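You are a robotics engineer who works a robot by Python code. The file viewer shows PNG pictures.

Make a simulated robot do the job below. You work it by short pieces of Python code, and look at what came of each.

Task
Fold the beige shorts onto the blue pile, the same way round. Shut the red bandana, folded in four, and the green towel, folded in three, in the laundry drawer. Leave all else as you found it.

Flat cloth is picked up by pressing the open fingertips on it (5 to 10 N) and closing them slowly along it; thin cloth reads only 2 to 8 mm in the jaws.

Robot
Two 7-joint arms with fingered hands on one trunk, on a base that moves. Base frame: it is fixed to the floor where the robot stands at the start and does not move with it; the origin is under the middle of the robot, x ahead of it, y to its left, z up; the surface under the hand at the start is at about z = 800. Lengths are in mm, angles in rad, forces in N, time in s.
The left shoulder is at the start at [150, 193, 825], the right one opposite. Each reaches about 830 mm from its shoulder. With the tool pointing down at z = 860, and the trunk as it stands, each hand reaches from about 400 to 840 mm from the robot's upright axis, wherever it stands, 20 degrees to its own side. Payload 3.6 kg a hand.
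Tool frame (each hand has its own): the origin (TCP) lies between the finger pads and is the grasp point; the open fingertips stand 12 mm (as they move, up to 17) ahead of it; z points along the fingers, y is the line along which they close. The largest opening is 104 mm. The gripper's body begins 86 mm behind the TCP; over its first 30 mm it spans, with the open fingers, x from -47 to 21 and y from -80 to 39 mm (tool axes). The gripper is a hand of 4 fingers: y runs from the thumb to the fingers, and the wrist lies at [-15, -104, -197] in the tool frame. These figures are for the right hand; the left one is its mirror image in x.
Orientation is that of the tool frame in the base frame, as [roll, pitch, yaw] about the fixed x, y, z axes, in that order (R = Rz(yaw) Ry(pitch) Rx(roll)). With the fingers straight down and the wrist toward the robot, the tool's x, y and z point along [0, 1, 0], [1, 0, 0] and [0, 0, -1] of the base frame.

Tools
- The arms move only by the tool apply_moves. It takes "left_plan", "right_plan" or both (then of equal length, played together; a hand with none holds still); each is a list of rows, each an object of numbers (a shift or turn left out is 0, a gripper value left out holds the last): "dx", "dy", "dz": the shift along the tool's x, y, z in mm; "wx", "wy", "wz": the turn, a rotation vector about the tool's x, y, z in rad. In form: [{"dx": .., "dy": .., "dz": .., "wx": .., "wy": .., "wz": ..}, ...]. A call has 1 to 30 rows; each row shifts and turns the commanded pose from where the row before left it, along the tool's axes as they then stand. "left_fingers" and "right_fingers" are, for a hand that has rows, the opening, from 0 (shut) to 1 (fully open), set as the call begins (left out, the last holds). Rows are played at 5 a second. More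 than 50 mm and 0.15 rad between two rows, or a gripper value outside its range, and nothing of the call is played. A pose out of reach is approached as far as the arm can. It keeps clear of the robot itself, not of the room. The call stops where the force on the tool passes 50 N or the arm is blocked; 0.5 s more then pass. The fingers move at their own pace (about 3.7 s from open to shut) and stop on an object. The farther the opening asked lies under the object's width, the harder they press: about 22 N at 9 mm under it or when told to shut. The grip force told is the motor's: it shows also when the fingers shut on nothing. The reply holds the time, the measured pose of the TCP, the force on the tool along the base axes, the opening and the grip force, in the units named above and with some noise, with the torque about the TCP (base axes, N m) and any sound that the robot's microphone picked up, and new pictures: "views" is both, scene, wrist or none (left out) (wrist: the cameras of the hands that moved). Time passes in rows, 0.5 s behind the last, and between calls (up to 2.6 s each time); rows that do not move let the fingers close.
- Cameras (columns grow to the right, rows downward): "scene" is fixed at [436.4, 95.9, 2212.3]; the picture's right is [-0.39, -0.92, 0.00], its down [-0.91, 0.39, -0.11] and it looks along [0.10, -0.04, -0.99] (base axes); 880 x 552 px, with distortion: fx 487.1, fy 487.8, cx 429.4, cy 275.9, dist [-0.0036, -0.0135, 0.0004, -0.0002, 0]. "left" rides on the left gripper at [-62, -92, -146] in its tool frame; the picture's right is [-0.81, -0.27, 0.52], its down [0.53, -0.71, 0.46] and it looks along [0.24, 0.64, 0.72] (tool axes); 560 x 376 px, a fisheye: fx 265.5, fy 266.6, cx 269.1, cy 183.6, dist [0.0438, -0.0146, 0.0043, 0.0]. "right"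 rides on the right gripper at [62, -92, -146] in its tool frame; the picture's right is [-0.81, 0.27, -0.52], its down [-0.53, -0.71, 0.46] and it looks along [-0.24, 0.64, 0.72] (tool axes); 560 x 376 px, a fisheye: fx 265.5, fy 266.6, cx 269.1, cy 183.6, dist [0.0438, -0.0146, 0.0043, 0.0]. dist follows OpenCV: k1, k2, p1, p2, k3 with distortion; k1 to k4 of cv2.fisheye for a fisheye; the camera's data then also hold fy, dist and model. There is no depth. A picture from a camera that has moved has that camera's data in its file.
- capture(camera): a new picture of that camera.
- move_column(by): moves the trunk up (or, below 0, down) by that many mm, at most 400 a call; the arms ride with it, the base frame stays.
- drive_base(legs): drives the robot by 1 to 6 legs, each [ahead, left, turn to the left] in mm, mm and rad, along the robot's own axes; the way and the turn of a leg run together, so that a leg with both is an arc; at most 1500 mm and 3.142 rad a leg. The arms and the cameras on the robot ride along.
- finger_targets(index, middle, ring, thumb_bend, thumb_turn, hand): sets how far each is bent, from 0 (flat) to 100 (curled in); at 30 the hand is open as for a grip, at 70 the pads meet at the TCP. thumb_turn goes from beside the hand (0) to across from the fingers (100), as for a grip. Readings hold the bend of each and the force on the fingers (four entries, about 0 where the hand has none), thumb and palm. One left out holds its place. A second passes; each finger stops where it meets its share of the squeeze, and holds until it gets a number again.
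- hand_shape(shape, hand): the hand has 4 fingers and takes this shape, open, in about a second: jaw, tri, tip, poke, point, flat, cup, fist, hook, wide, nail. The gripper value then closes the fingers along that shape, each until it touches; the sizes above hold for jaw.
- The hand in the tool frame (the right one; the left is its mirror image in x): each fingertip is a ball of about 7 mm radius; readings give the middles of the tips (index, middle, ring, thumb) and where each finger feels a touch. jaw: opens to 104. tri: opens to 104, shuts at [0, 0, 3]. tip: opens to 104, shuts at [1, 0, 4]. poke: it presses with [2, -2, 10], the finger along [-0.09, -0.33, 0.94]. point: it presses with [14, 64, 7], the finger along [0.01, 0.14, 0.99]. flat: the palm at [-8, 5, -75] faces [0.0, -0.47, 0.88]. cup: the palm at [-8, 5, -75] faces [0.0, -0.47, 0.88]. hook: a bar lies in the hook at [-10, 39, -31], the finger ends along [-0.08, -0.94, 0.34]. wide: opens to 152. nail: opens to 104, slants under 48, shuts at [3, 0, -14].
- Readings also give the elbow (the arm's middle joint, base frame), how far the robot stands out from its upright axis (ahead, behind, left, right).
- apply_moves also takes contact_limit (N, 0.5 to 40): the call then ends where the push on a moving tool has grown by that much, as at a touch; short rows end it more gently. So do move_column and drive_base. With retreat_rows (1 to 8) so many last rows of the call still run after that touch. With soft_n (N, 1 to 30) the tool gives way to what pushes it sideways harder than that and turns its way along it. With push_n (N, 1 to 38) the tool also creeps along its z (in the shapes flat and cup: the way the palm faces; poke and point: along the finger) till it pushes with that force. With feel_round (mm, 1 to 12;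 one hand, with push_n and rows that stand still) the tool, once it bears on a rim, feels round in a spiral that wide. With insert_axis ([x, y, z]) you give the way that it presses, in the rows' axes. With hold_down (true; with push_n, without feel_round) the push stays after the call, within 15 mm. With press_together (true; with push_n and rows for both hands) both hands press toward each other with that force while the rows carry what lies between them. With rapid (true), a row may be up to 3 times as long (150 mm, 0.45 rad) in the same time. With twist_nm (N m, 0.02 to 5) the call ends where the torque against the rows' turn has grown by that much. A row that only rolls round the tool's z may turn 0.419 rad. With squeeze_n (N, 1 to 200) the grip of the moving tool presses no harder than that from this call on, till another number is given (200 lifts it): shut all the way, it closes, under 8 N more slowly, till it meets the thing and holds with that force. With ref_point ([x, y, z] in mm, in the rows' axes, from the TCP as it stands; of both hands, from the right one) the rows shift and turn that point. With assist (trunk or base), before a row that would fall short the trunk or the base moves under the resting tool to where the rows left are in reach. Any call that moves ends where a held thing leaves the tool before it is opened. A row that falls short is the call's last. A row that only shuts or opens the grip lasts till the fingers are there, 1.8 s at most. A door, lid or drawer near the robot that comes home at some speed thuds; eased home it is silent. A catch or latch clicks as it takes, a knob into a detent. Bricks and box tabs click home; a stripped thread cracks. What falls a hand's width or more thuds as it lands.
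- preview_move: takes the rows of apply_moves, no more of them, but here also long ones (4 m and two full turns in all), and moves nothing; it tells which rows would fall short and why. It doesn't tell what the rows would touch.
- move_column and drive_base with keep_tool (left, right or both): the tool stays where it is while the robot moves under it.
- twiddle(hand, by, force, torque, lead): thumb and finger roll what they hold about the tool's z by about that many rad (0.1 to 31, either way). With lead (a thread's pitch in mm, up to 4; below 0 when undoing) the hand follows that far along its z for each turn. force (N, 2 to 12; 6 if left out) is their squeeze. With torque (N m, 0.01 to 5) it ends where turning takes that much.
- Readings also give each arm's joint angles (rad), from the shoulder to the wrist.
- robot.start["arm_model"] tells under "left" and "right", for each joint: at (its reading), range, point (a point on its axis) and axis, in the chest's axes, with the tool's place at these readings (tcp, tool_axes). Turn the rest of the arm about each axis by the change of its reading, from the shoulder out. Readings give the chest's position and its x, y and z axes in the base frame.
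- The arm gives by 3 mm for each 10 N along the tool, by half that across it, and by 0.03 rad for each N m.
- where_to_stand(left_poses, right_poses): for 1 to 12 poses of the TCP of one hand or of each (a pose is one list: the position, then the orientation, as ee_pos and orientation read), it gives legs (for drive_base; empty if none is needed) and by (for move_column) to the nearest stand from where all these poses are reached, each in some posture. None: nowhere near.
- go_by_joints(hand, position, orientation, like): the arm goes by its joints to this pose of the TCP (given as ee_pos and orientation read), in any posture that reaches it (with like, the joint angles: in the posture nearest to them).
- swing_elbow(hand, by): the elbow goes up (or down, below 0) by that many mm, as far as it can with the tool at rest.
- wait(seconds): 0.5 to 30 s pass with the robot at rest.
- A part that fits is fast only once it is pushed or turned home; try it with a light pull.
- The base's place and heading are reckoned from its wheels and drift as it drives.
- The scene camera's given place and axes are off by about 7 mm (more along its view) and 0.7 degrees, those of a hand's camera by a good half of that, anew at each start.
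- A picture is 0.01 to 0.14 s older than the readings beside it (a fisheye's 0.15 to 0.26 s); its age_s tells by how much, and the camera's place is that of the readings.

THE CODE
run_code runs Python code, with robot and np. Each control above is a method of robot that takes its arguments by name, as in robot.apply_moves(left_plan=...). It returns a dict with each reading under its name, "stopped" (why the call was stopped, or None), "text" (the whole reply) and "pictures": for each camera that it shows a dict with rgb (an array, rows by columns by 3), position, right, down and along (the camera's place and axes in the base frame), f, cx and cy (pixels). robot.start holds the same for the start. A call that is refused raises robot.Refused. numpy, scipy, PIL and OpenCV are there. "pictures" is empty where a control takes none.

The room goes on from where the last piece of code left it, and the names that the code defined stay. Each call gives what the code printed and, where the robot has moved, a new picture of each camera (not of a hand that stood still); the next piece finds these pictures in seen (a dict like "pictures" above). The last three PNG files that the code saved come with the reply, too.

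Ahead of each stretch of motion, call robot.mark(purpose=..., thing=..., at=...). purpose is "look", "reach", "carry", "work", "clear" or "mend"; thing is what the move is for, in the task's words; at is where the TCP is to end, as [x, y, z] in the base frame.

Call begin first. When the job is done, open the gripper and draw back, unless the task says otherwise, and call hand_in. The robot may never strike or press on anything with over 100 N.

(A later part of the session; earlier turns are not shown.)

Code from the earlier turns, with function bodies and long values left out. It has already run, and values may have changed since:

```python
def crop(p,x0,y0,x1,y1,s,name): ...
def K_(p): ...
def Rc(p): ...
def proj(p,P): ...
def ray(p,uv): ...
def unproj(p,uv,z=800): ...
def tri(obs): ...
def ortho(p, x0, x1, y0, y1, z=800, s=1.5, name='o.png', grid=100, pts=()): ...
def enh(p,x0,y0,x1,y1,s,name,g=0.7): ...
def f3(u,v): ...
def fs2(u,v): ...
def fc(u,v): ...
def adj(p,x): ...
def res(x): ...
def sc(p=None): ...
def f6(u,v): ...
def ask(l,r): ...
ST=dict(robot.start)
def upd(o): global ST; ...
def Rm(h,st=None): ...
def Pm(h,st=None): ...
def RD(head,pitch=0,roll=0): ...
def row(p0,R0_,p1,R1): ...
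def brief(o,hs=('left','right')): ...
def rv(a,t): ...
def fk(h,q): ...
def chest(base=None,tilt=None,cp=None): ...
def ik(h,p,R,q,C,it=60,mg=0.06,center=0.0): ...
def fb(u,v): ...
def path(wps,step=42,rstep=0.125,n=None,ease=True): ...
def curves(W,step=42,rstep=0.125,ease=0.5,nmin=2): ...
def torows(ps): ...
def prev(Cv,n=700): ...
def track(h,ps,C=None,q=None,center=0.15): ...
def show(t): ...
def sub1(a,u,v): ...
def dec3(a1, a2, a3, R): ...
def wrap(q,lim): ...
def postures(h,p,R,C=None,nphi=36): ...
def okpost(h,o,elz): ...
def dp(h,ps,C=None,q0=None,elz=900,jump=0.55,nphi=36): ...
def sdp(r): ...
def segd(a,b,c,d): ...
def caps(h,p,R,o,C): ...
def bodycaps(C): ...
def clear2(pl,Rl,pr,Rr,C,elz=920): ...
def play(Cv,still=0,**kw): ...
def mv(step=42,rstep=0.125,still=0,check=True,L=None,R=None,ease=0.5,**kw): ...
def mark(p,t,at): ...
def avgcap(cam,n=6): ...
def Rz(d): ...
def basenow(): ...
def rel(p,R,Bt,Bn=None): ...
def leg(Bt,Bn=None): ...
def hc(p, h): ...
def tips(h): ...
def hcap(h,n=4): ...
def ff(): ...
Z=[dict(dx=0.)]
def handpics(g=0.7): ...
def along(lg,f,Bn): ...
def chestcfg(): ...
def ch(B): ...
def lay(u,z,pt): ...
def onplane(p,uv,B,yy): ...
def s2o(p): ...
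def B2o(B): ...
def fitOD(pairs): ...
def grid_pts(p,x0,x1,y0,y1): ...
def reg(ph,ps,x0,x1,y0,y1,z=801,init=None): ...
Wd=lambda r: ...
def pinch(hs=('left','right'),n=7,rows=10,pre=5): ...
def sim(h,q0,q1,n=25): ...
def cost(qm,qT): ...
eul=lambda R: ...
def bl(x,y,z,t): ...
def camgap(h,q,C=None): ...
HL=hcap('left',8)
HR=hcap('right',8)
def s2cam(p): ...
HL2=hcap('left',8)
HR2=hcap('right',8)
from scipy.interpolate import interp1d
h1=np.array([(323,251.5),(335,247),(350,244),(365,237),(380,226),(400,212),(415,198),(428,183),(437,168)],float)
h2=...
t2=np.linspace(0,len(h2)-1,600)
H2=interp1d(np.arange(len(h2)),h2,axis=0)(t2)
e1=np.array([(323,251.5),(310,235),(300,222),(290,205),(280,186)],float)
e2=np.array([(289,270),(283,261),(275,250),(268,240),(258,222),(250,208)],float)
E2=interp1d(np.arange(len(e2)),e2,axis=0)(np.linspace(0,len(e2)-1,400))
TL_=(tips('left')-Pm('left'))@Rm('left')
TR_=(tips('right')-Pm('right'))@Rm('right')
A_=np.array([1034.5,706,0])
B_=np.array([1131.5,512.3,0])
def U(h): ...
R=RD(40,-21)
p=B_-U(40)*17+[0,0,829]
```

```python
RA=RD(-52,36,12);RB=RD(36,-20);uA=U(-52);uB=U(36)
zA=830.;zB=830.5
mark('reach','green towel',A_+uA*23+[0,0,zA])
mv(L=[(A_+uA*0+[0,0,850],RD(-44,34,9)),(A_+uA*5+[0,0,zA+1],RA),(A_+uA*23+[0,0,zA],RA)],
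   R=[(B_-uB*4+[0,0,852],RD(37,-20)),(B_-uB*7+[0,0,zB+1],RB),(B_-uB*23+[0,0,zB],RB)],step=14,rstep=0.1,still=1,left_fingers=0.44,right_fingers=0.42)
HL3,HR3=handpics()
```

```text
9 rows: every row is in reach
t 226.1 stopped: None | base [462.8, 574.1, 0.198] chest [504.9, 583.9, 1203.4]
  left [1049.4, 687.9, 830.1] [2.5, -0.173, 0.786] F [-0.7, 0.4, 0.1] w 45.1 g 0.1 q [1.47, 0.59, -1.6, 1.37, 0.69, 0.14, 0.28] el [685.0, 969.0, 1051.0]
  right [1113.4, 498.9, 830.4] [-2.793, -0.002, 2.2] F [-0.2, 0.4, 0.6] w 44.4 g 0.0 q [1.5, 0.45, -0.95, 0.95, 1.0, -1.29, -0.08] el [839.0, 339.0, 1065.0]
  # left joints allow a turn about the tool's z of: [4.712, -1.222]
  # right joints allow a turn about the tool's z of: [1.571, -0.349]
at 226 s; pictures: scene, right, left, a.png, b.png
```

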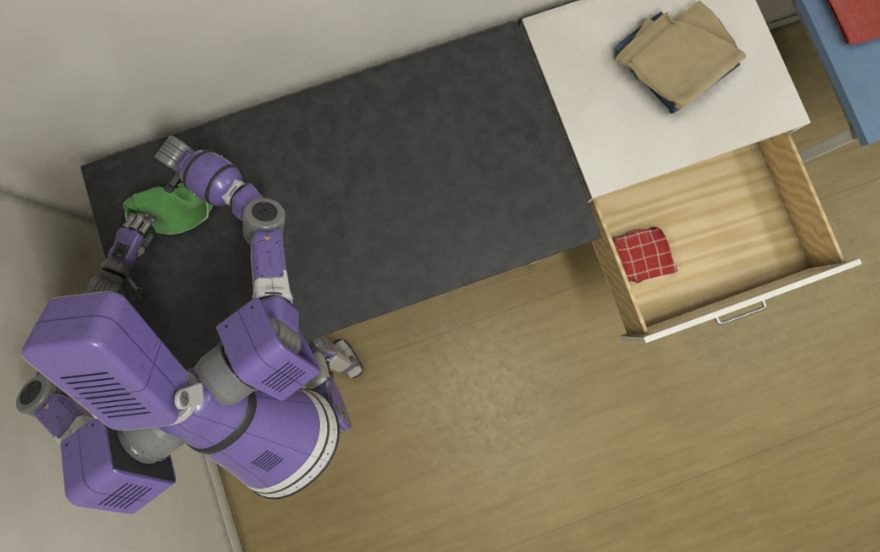

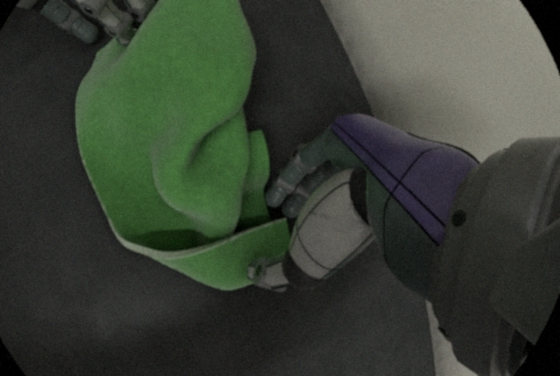

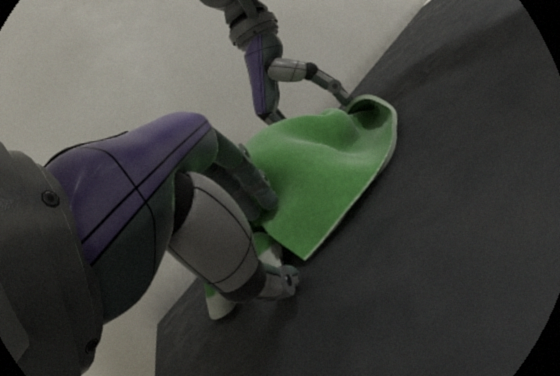

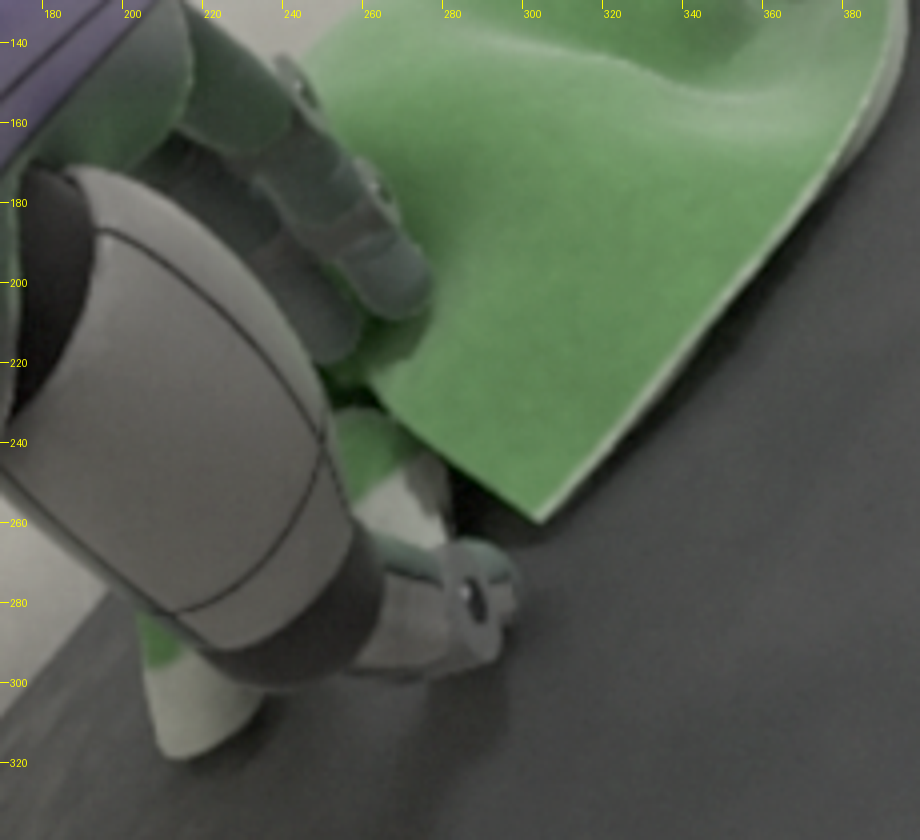

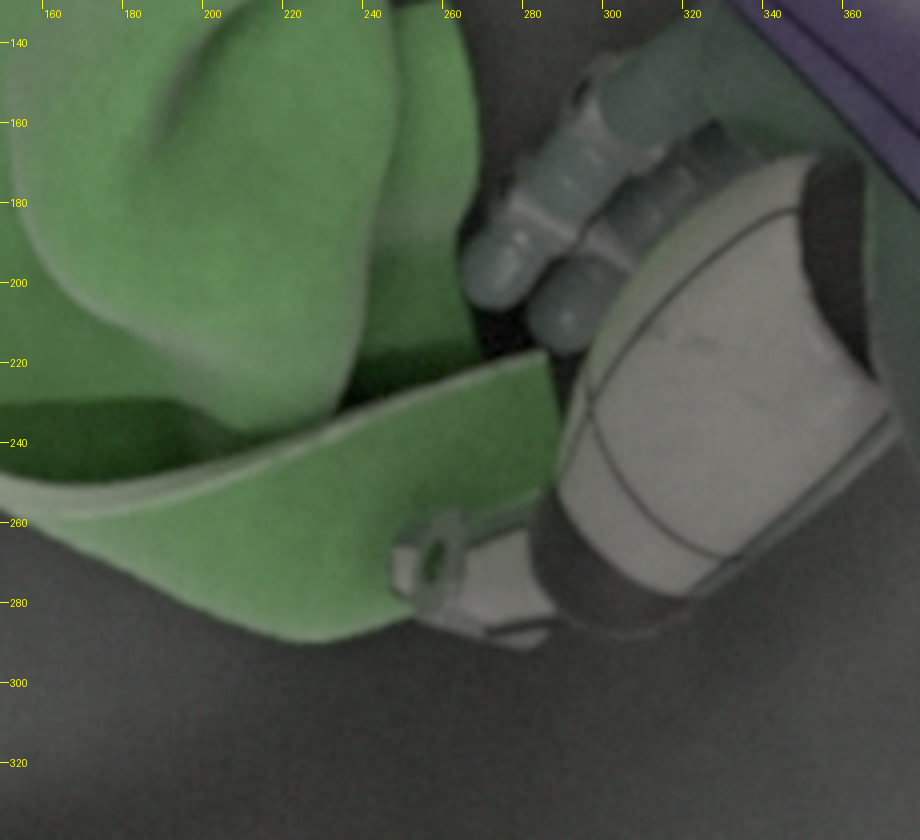

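```python
for z in (803,808,813,818,823): print(z,unproj(HL3,[(304.5,260),(320,243),(340,219),(262,225),(280,247)],z).round(0).tolist())
print(tips('left').round(0),tips('right').round(0))
for z in (815,822,828): print(z,unproj(HR3,[(285.5,217.5)],z).round(1))
S=s2cam(sc(avgcap('scene',6)));enh(S,110,170,230,260,8,'a.png',0.7)
enh(HR3,0,0,200,130,5,'b.png',0.6)
print(proj(HR3,np.array([unproj(HL3,[(304.5,260)],z)[0] for z in (803,813,823)])),proj(S,np.array([unproj(HL3,[(304.5,260)],z)[0] for z in (803,813,823)])))
```

```text
803 [[1041.0, 687.0, 803.0], [1035.0, 673.0, 803.0], [1028.0, 653.0, 803.0], [1188.0, 633.0, 803.0], [1093.0, 673.0, 803.0]]
808 [[1031.0, 691.0, 808.0], [1026.0, 678.0, 808.0], [1019.0, 659.0, 808.0], [1169.0, 640.0, 808.0], [1080.0, 678.0, 808.0]]
813 [[1022.0, 695.0, 813.0], [1016.0, 683.0, 813.0], [1010.0, 665.0, 813.0], [1150.0, 648.0, 813.0], [1067.0, 683.0, 813.0]]
818 [[1012.0, 699.0, 818.0], [1007.0, 688.0, 818.0], [1001.0, 671.0, 818.0], [1131.0, 655.0, 818.0], [1054.0, 687.0, 818.0]]
823 [[1002.0, 703.0, 823.0], [998.0, 692.0, 823.0], [992.0, 677.0, 823.0], [1112.0, 662.0, 823.0], [1041.0, 692.0, 823.0]]
[[1063.  664.  844.]
 [1073.  674.  847.]
 [1084.  686.  852.]
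 [1036.  706.  811.]] [[1130.  520.  817.]
 [1140.  506.  817.]
 [1152.  493.  820.]
 [1089.  482.  838.]]
815 [[1137.1  499.7  815. ]]
822 [[1133.7  500.7  822. ]]
828 [[1130.8  501.5  828. ]]
[[96.13761717 54.31620425]
 [71.21307087 47.17951605]
 [45.80032045 40.3869053 ]] [[157.64040678 232.32662819]
 [155.75248691 238.76537776]
 [153.83355796 245.31465762]]
at 226 s; pictures: a.png, b.png
```

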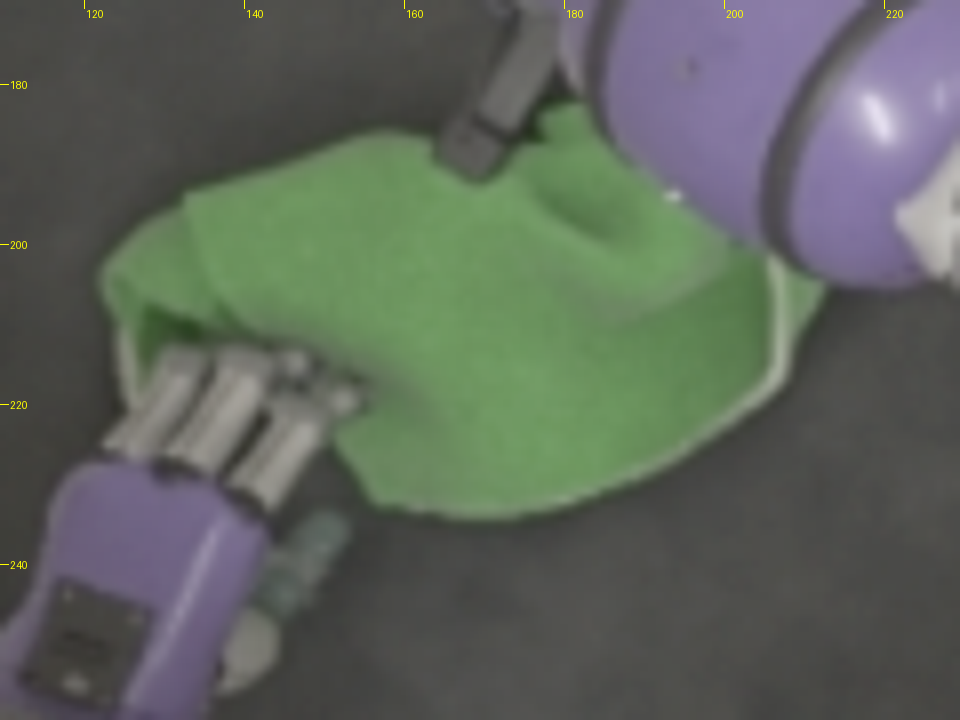

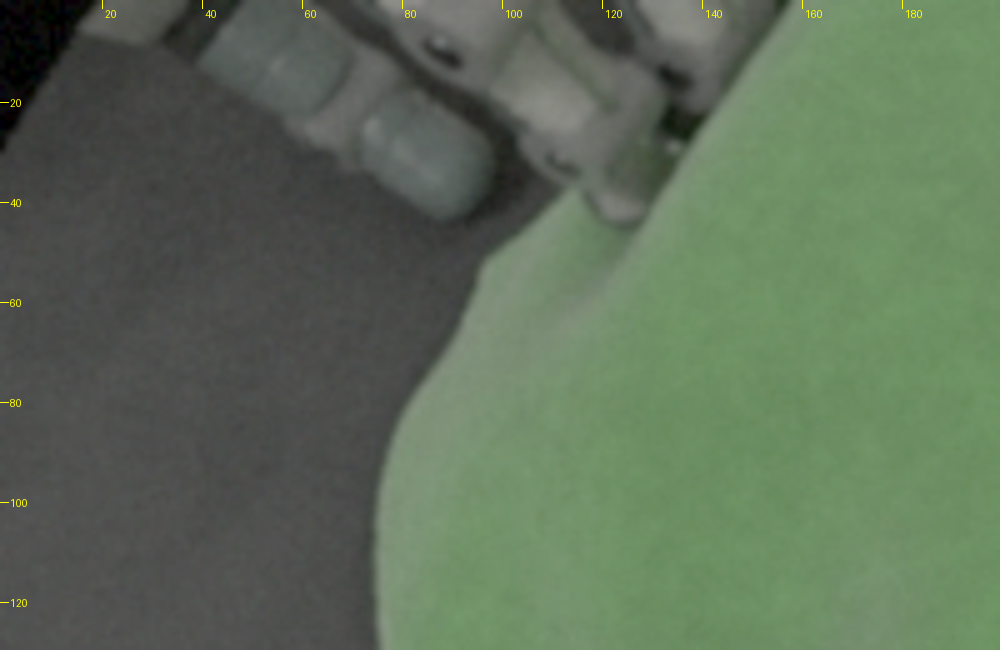

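```python
B_=np.array([1131.,501.5,0]);pB=B_-uB*23+[0,0,831]
mark('reach','green towel',pB)
mv(R=[(pB,RB)],step=8)
o=robot.apply_moves(right_plan=Z*9,right_fingers=0);brief(o,('right',))
HL4,HR4=handpics()
```

```text
3 rows: every row is in reach
t 227.0 stopped: None | base [462.8, 574.0, 0.198] chest [504.9, 583.9, 1203.4]
  right [1112.5, 487.6, 830.8] [-2.793, -0.002, 2.202] F [-0.2, 0.4, 0.5] w 44.4 g 0.1 q [1.49, 0.48, -0.94, 0.97, 1.01, -1.29, -0.1] el [837.0, 330.0, 1064.0]
  # right joints allow a turn about the tool's z of: [1.571, -0.524]
t 231.0 stopped: None | base [462.8, 574.0, 0.198] chest [504.9, 583.8, 1203.4]
  right [1112.6, 487.7, 830.9] [-2.793, -0.002, 2.202] F [-0.3, 0.6, 0.4] w 0.0 g 22.7 q [1.49, 0.48, -0.94, 0.97, 1.01, -1.29, -0.1] el [837.0, 330.0, 1064.0]
  # right joints allow a turn about the tool's z of: [1.571, -0.524]
at 231 s; pictures: scene, right, a.png, b.png
```

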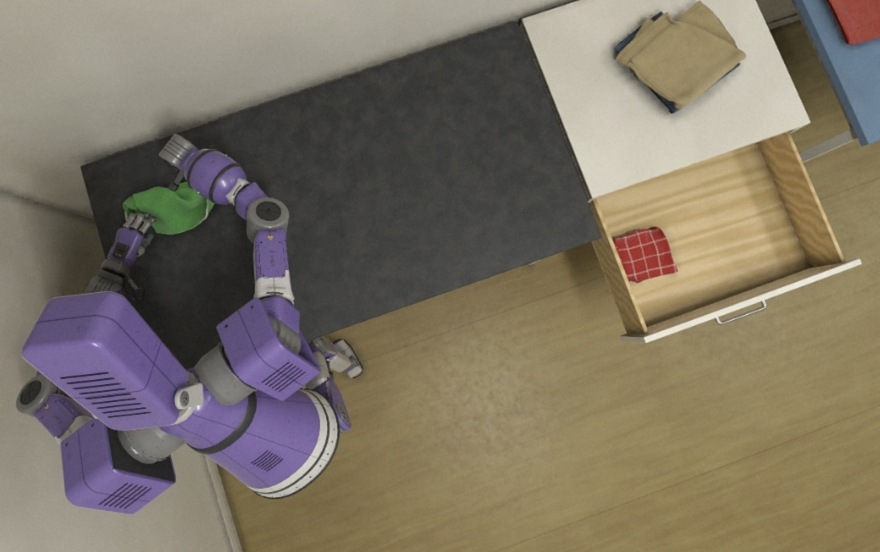

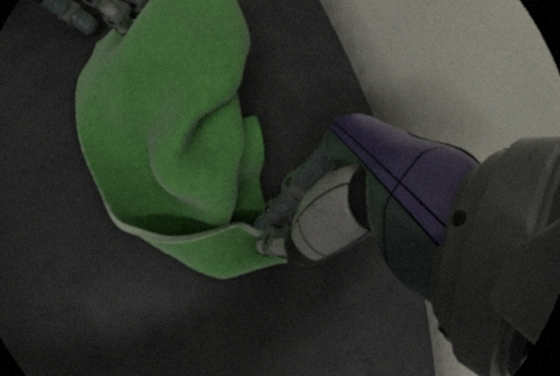

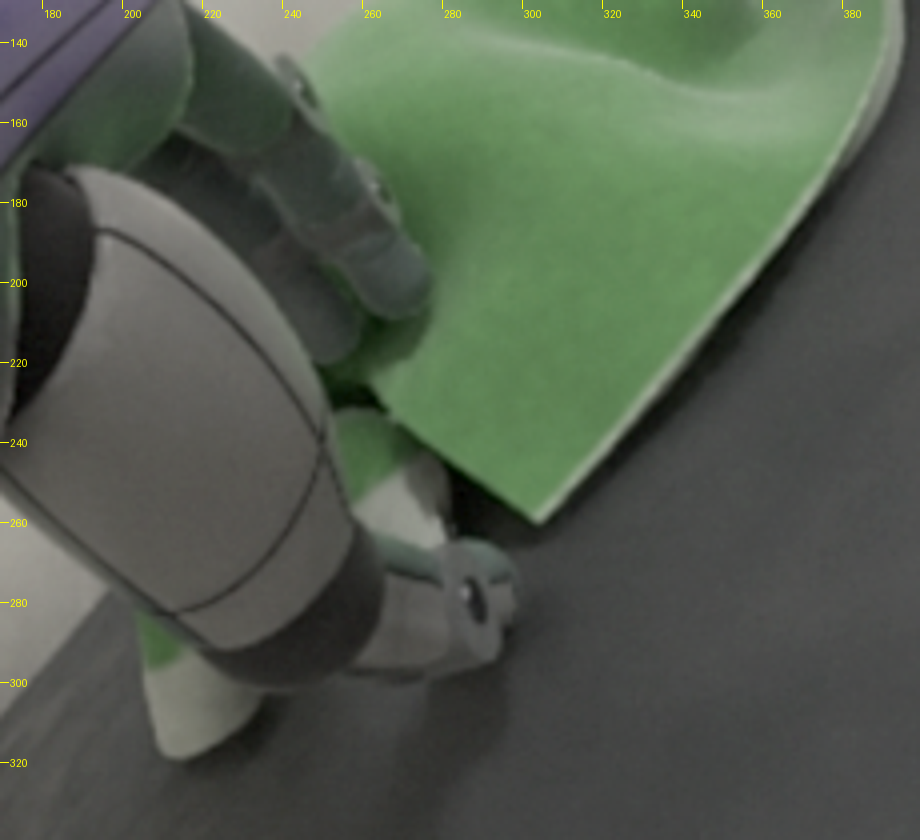

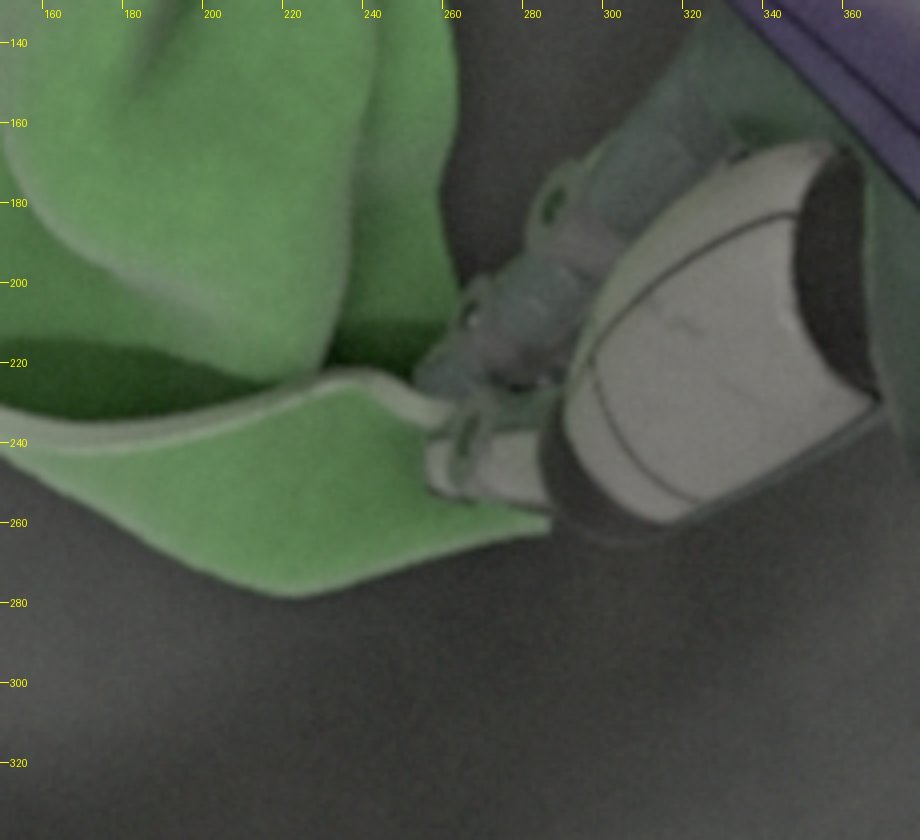

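```python
def byF(f,R,half=29): return (np.array(f,float)-R@np.array([0,half,3.7]),R)
w1=byF((1063,666,843),RD(-25,30,8));w2=byF((1059,660,816),RD(-20,3,3))
print(w1[0],w2[0])
mark('reach','green towel',w2[0])
mv(L=[w1,w2],step=14,rstep=0.1,still=1,left_fingers=0.43)
HL5=hcap('left',4);enh(HL5,170,130,400,340,4,'a.png',0.7)
HR5=hcap('right',4);enh(HR5,0,0,200,130,5,'b.png',0.6)
print(tips('left').round(0))
```

```text
[1038.36034313  676.92148675  831.67311003] [1031.53831529  669.7891652   818.17212278]
11 rows: every row is in reach
t 233.9 stopped: None | base [462.8, 574.0, 0.198] chest [504.6, 583.8, 1203.4]
  left [1030.5, 670.0, 819.8] [3.086, -0.052, 1.225] F [-1.0, 1.2, 4.4] w 45.1 g 0.0 q [1.12, 0.21, -0.82, 1.49, 0.4, -1.15, 0.26] el [680.0, 862.0, 965.0]
  # left joints allow a turn about the tool's z of: [1.396, -1.92]
[[1056.  655.  817.]
 [1063.  669.  818.]
 [1068.  686.  822.]
 [1001.  681.  815.]]
at 234 s; pictures: scene, left, a.png, b.png
```

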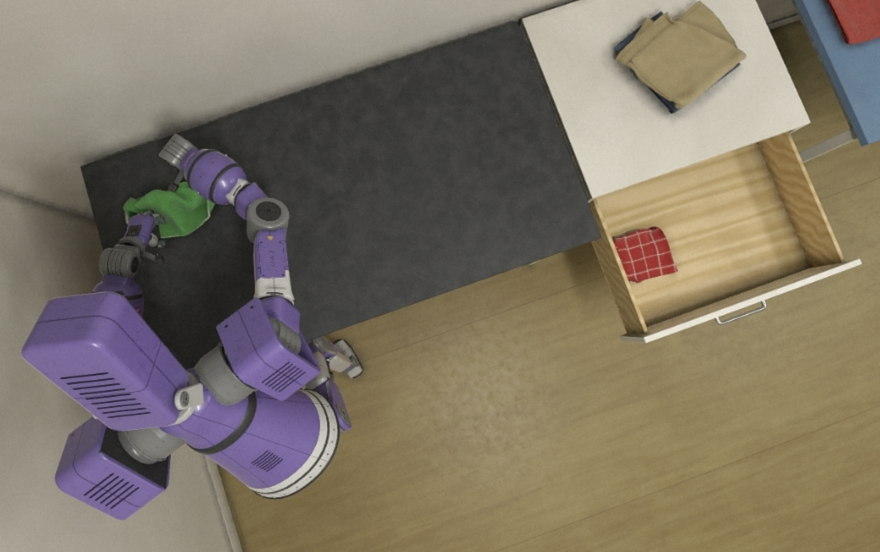

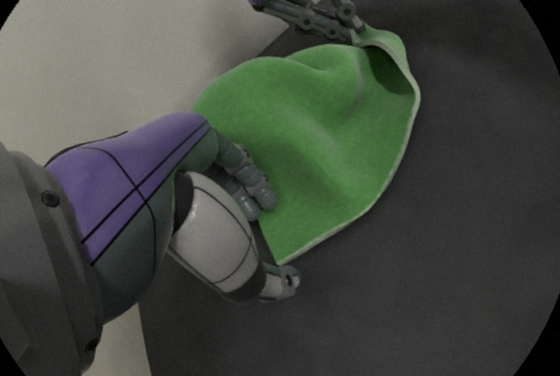

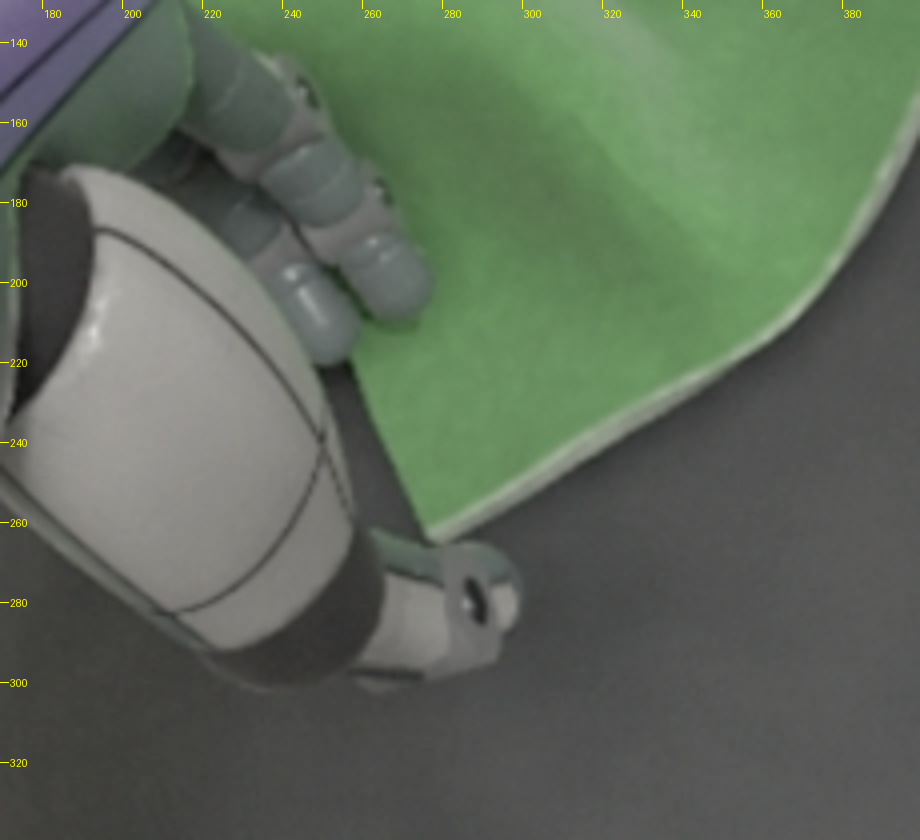

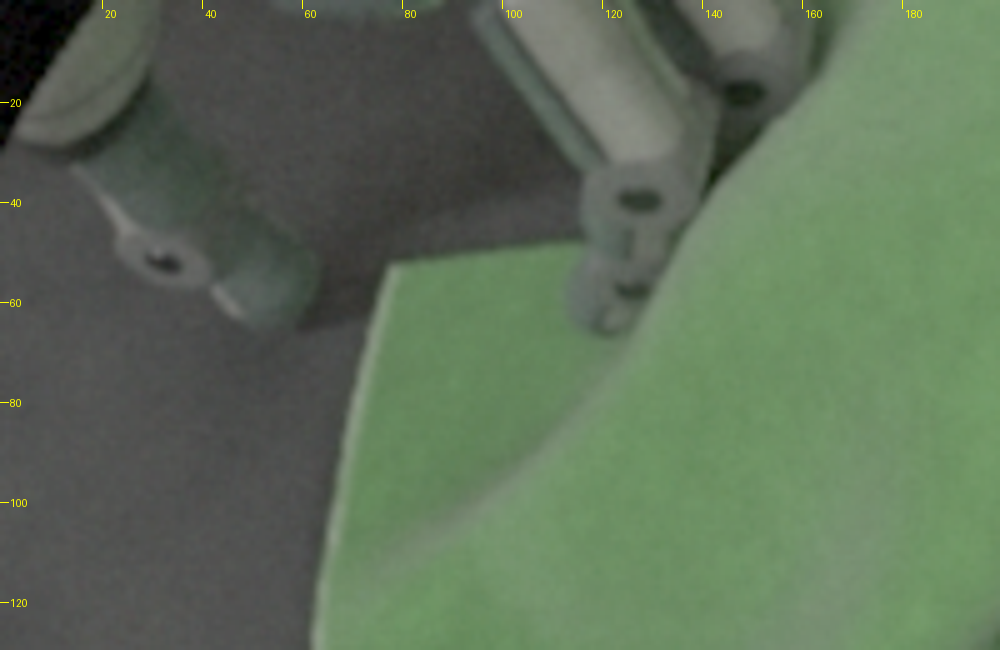

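```python
X,r=tri([(HL5,(278,265)),(HR5,(77,52))]);print(X.round(1),r)
for z in (X[2],):
    P=unproj(HL5,[(278,265),(257,219),(320,240),(366,210)],z);print(P.round(0),((P-Pm('left'))@Rm('left')).round(0))
print(ff())
print({k:v for k,v in ST.items() if 'left' in k and ('touch' in k or 'finger' in k)})
```

```text
[1022.7  684.8  802.4] [array([-2.2,  0.1]), array([-0.5,  1.8])]
[[1021.  683.  802.]
 [1067.  674.  802.]
 [1010.  650.  802.]
 [ 998.  616.  802.]] [[  9. -14.  17.]
 [ 15.  32.  20.]
 [-27. -14.  15.]
 [-63. -13.  13.]]
   left ff [0.0, 0.0, 0.1, 0.1, 0.1, 0.1] tips [[1056.0, 655.0, 817.0], [1063.0, 669.0, 818.0], [1068.0, 686.0, 822.0], [1001.0, 681.0, 815.0]]
   right ff [0.1, 0.0, 0.0, 0.0, 0.1, 0.0] tips [[1107.0, 493.0, 827.0], [1117.0, 481.0, 826.0], [1128.0, 464.0, 831.0], [1103.0, 482.0, 831.0]]
None
{'left_finger forces': [0.0, 0.0, 0.1, 0.1, 0.1, 0.1], 'left_fingertips': [[-5.6, 28.9, 4.5], [10.1, 30.4, 3.8], [27.6, 29.5, 1.1], [0.2, -31.4, 3.3]], 'left_touch': [None, [8.6, -1.1, 11.8], None, None]}
at 234 s; pictures: none, as the robot has not moved
```

```python
o=robot.apply_moves(left_plan=[dict(dx=-2.)]*2+Z*4,push_n=9);brief(o,('left',));ff();print(ST['left_touch'])
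```

```text
t 235.5 stopped: None | base [462.8, 574.0, 0.198] chest [504.1, 583.9, 1203.4]
  left [1030.6, 666.3, 816.5] [3.079, -0.054, 1.225] F [-1.0, 2.1, 8.6] w 43.4 g 0.1 q [1.12, 0.21, -0.83, 1.49, 0.39, -1.13, 0.26] el [679.0, 859.0, 963.0]
  # left joints allow a turn about the tool's z of: [1.396, -1.92]
   left ff [0.0, 0.0, 0.0, 0.1, 0.1, 0.0] tips [[1057.0, 651.0, 814.0], [1062.0, 667.0, 815.0], [1068.0, 682.0, 819.0], [1001.0, 677.0, 811.0]]
   right ff [0.0, 0.0, 0.1, 0.0, 0.0, 0.0] tips [[1107.0, 493.0, 828.0], [1117.0, 480.0, 826.0], [1127.0, 464.0, 831.0], [1103.0, 481.0, 831.0]]
[None, [8.6, -1.1, 11.8], None, None]
at 235 s; pictures: scene, left
```

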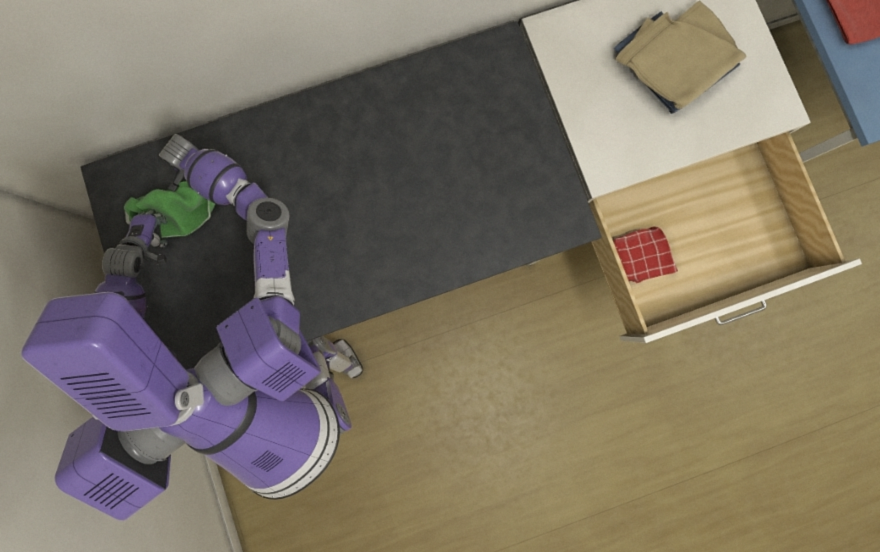

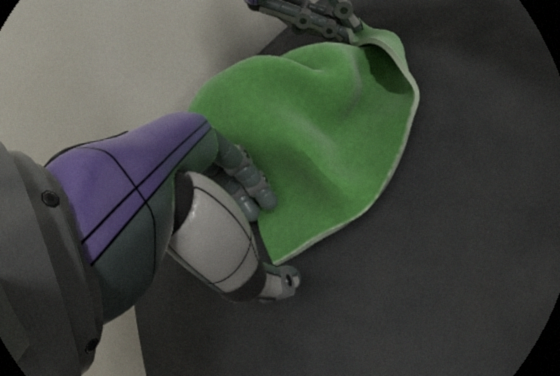

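```python
o=robot.apply_moves(left_plan=Z*7,left_fingers=0.32,push_n=9);brief(o,('left',));ff();print(ST['left_touch'])
if Pm('left')[2]<815.3:
    o=robot.apply_moves(left_plan=Z*8,left_fingers=0,push_n=9);brief(o,('left',));ff()
HL6=hcap('left',4);enh(HL6,170,130,400,340,4,'a.png',0.7)
HR6=hcap('right',4);enh(HR6,0,0,200,130,5,'b.png',0.6)
```

```text
t 238.0 stopped: None | base [462.8, 574.0, 0.198] chest [504.4, 583.7, 1203.4]
  left [1031.3, 665.0, 813.6] [3.08, -0.05, 1.221] F [0.2, -0.5, 8.3] w 18.9 g 0.7 q [1.12, 0.2, -0.83, 1.48, 0.39, -1.12, 0.26] el [679.0, 858.0, 963.0]
  # left joints allow a turn about the tool's z of: [1.396, -1.92]
   left ff [0.1, 0.0, 0.1, 0.0, 0.2, 0.0] tips [[1044.0, 654.0, 810.0], [1050.0, 670.0, 810.0], [1050.0, 687.0, 815.0], [1015.0, 671.0, 810.0]]
   right ff [0.0, 0.0, 0.0, 0.0, 0.0, 0.0] tips [[1107.0, 493.0, 828.0], [1117.0, 480.0, 826.0], [1128.0, 464.0, 831.0], [1103.0, 481.0, 831.0]]
[None, [8.6, -1.1, 11.8], None, None]
t 240.3 stopped: None | base [462.8, 574.1, 0.198] chest [504.6, 584.2, 1203.4]
  left [1030.9, 666.2, 813.9] [3.084, -0.052, 1.223] F [1.4, 1.3, 9.4] w 3.1 g 22.3 q [1.12, 0.2, -0.83, 1.48, 0.39, -1.13, 0.26] el [679.0, 858.0, 963.0]
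  # left joints allow a turn about the tool's z of: [1.396, -1.92]
   left ff [0.0, 0.0, 0.1, 0.0, 0.0, 0.0] tips [[1032.0, 653.0, 810.0], [1042.0, 673.0, 811.0], [1043.0, 691.0, 815.0], [1022.0, 665.0, 812.0]]
   right ff [0.0, 0.0, 0.0, 0.0, 0.0, 0.0] tips [[1107.0, 493.0, 828.0], [1117.0, 481.0, 826.0], [1128.0, 464.0, 831.0], [1104.0, 482.0, 831.0]]
at 241 s; pictures: scene, left, a.png, b.png
```

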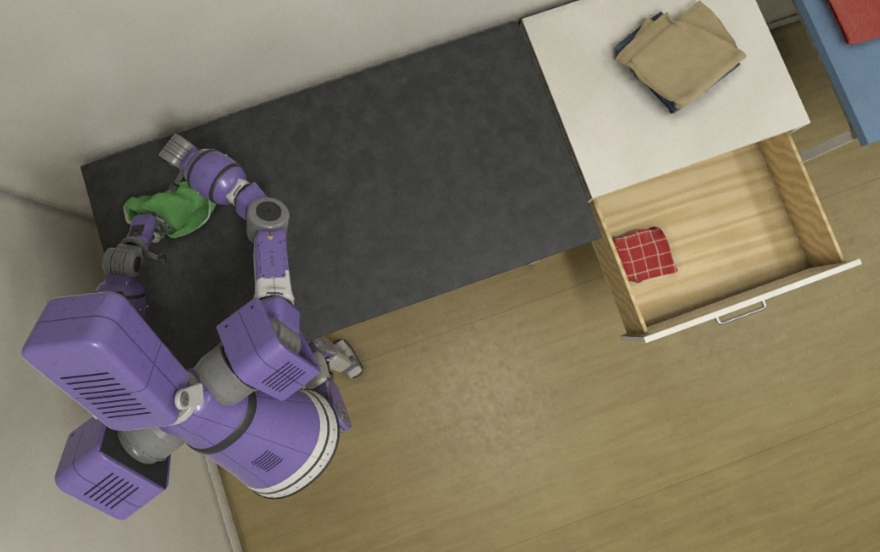

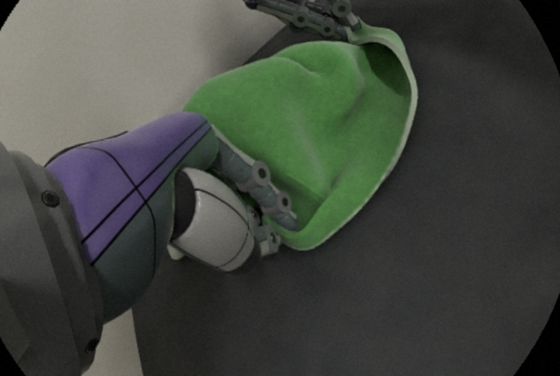

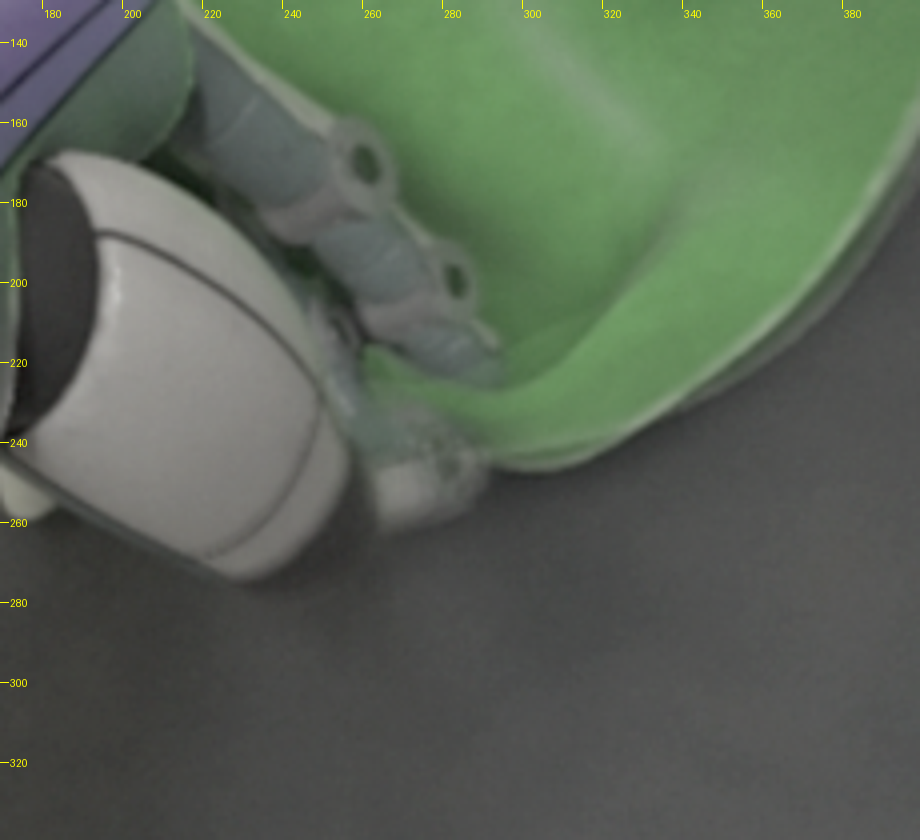

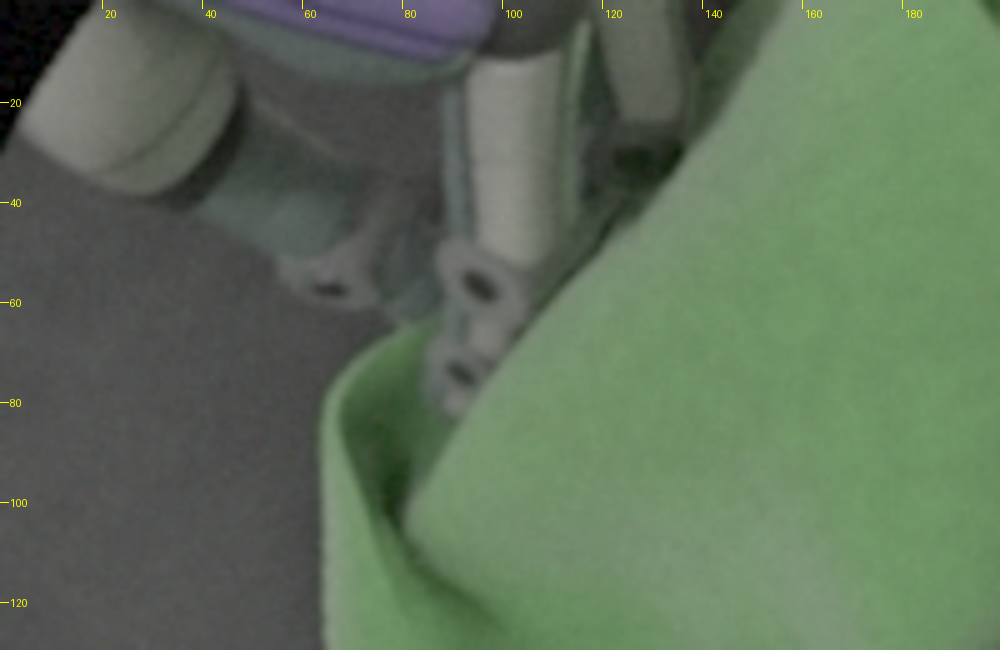

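```python
Bn=basenow()
def W(x,y,z,B=None):
    B=B or basenow();return Rz(B[2])@np.array([x,y,z],float)+[B[0],B[1],0]
def RW(hd,pt=0,ro=0,B=None):
    B=B or basenow();return RD(B[2]+hd,pt,ro)
def toB(p,B=None):
    B=B or basenow();return Rz(-B[2])@(np.array(p,float)-[B[0],B[1],0])
print(toB(Pm('left')),toB(Pm('right')))
L=[(Pm('left')+[-4,4,50],RD(-16,6,2)),(W(600,35,1000),RW(-8,18))]
R=[(Pm('right')+[-8,-8,45],RD(30,-12)),(W(605,-215,1000),RW(0,18))]
mark('work','green towel',L[-1][0])
mv(L=L,R=R,step=25,rstep=0.1,still=2)
HL7,HR7=handpics()
```

```text
[575.11731789 -21.44972404 813.9       ] [ 619.77536648 -212.16047018  831.2       ]
10 rows: every row is in reach
t 243.7 stopped: None | base [462.8, 574.0, 0.198] chest [504.9, 583.8, 1203.6]
  left [1044.3, 726.1, 994.4] [2.831, 0.0, 1.63] F [-0.4, -0.5, -0.2] w 0.0 g 22.2 q [1.2, 0.24, -0.65, 1.87, 0.15, -1.49, 0.6] el [695.0, 877.0, 986.0]
  right [1097.7, 482.5, 1000.0] [2.827, 0.003, 1.76] F [-0.2, -0.4, 0.1] w 0.0 g 22.2 q [1.31, 0.86, -0.77, 1.95, 0.51, -1.25, 0.84] el [780.0, 215.0, 1067.0]
  # left joints allow a turn about the tool's z of: [3.491, -1.396]
  # right joints allow a turn about the tool's z of: [1.047, -3.491]
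at 244 s; pictures: scene, right, left, a.png, b.png
```

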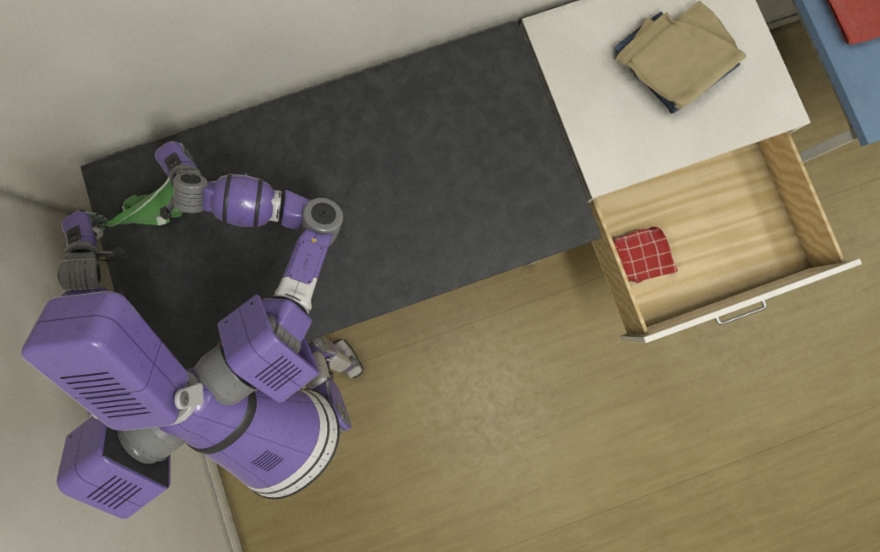

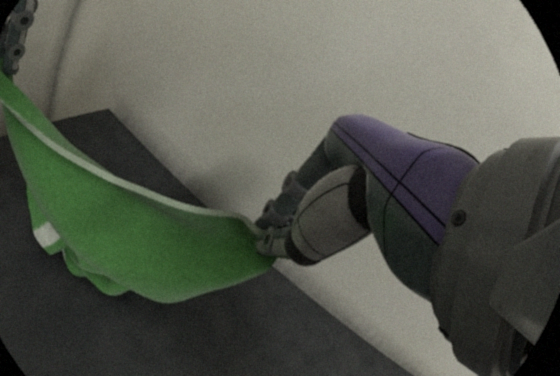

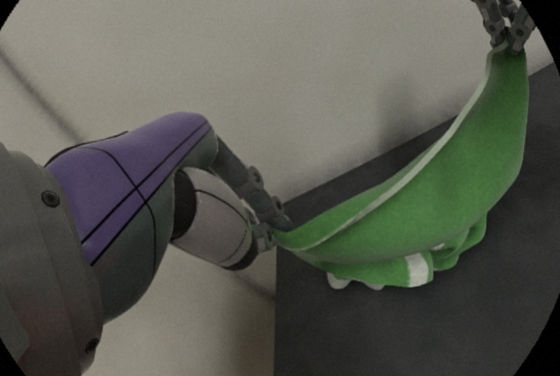

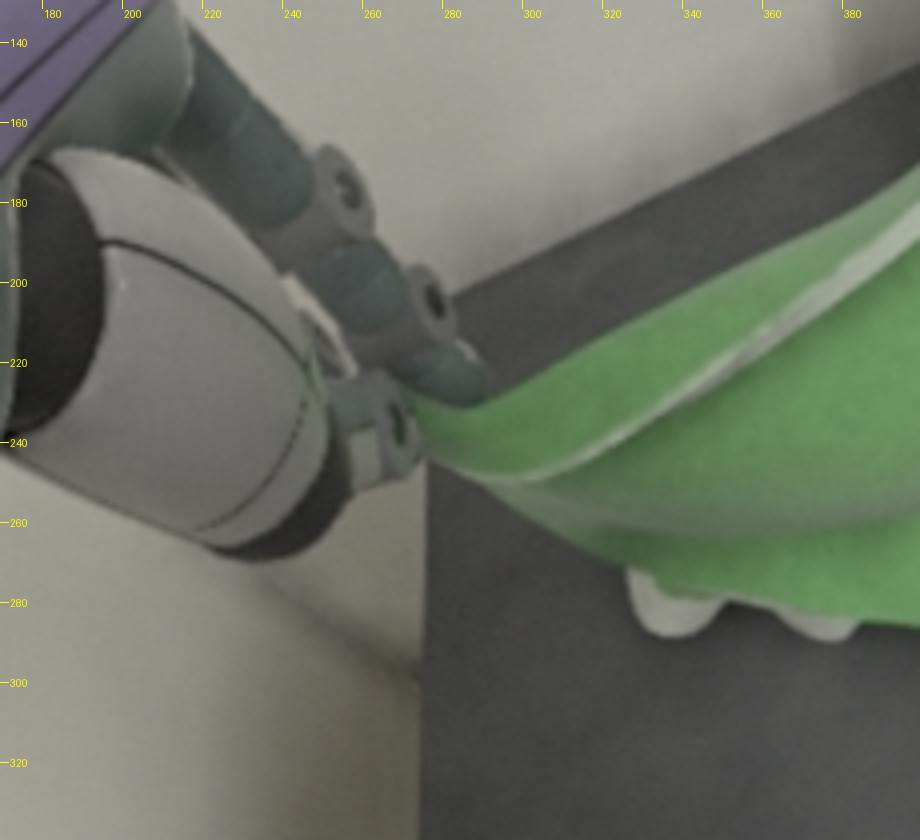

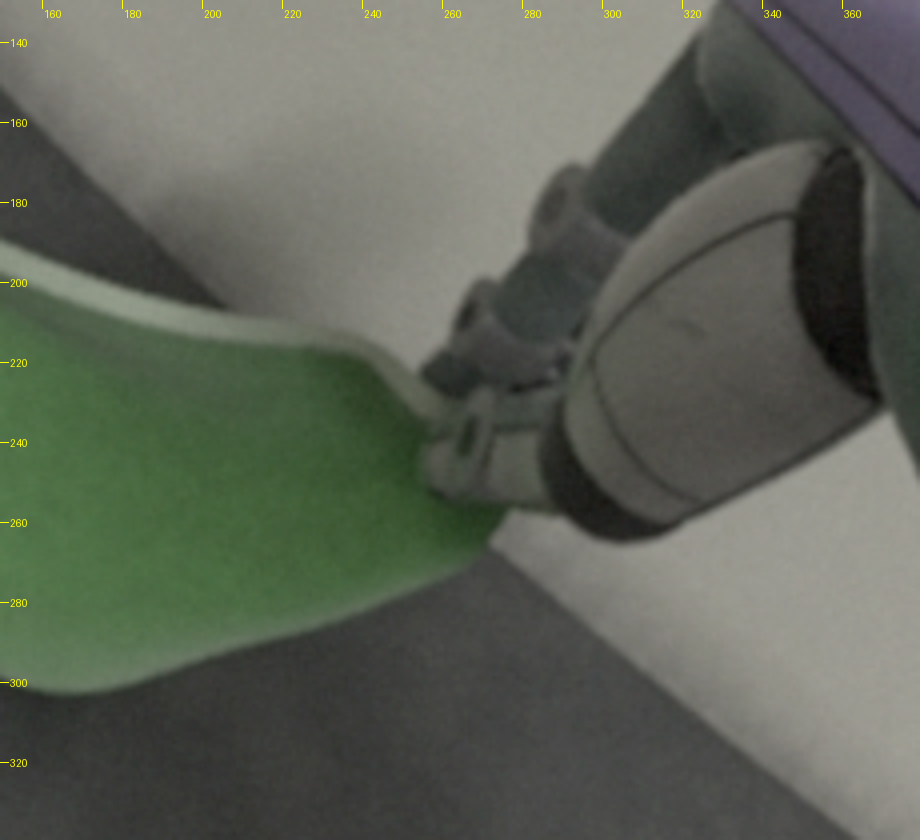

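```python
L=[(W(620,55,1160),RW(-4,38)),(W(640,72,1345),RW(0,58))]
R=[(W(620,-205,1160),RW(0,38)),(W(640,-195,1345),RW(0,58))]
mark('work','green towel',L[-1][0])
mv(L=L,R=R,step=36,rstep=0.1,still=4)
HL8=hcap('left',4);HR8=hcap('right',4)
enh(HL8,200,0,560,376,3,'a.png',0.7);enh(HR8,0,0,360,376,3,'b.png',0.7)
```

```text
11 rows: every row is in reach
t 247.3 stopped: None | base [462.8, 574.0, 0.198] chest [504.8, 583.8, 1204.2]
  left [1076.5, 769.6, 1344.7] [2.131, -0.002, 1.767] F [0.3, -1.0, -0.2] w 0.0 g 22.2 q [1.72, 0.22, -0.56, 1.85, -0.04, -1.41, 0.61] el [769.0, 887.0, 1126.0]
  right [1128.1, 509.0, 1345.2] [2.124, -0.001, 1.771] F [-0.6, 0.7, 1.0] w 0.0 g 21.8 q [1.76, 0.71, -0.63, 1.92, 0.32, -1.2, 0.76] el [838.0, 260.0, 1155.0]
  # left joints allow a turn about the tool's z of: [3.665, -1.745]
  # right joints allow a turn about the tool's z of: [2.269, -3.491]
at 248 s; pictures: scene, right, left, a.png, b.png
```

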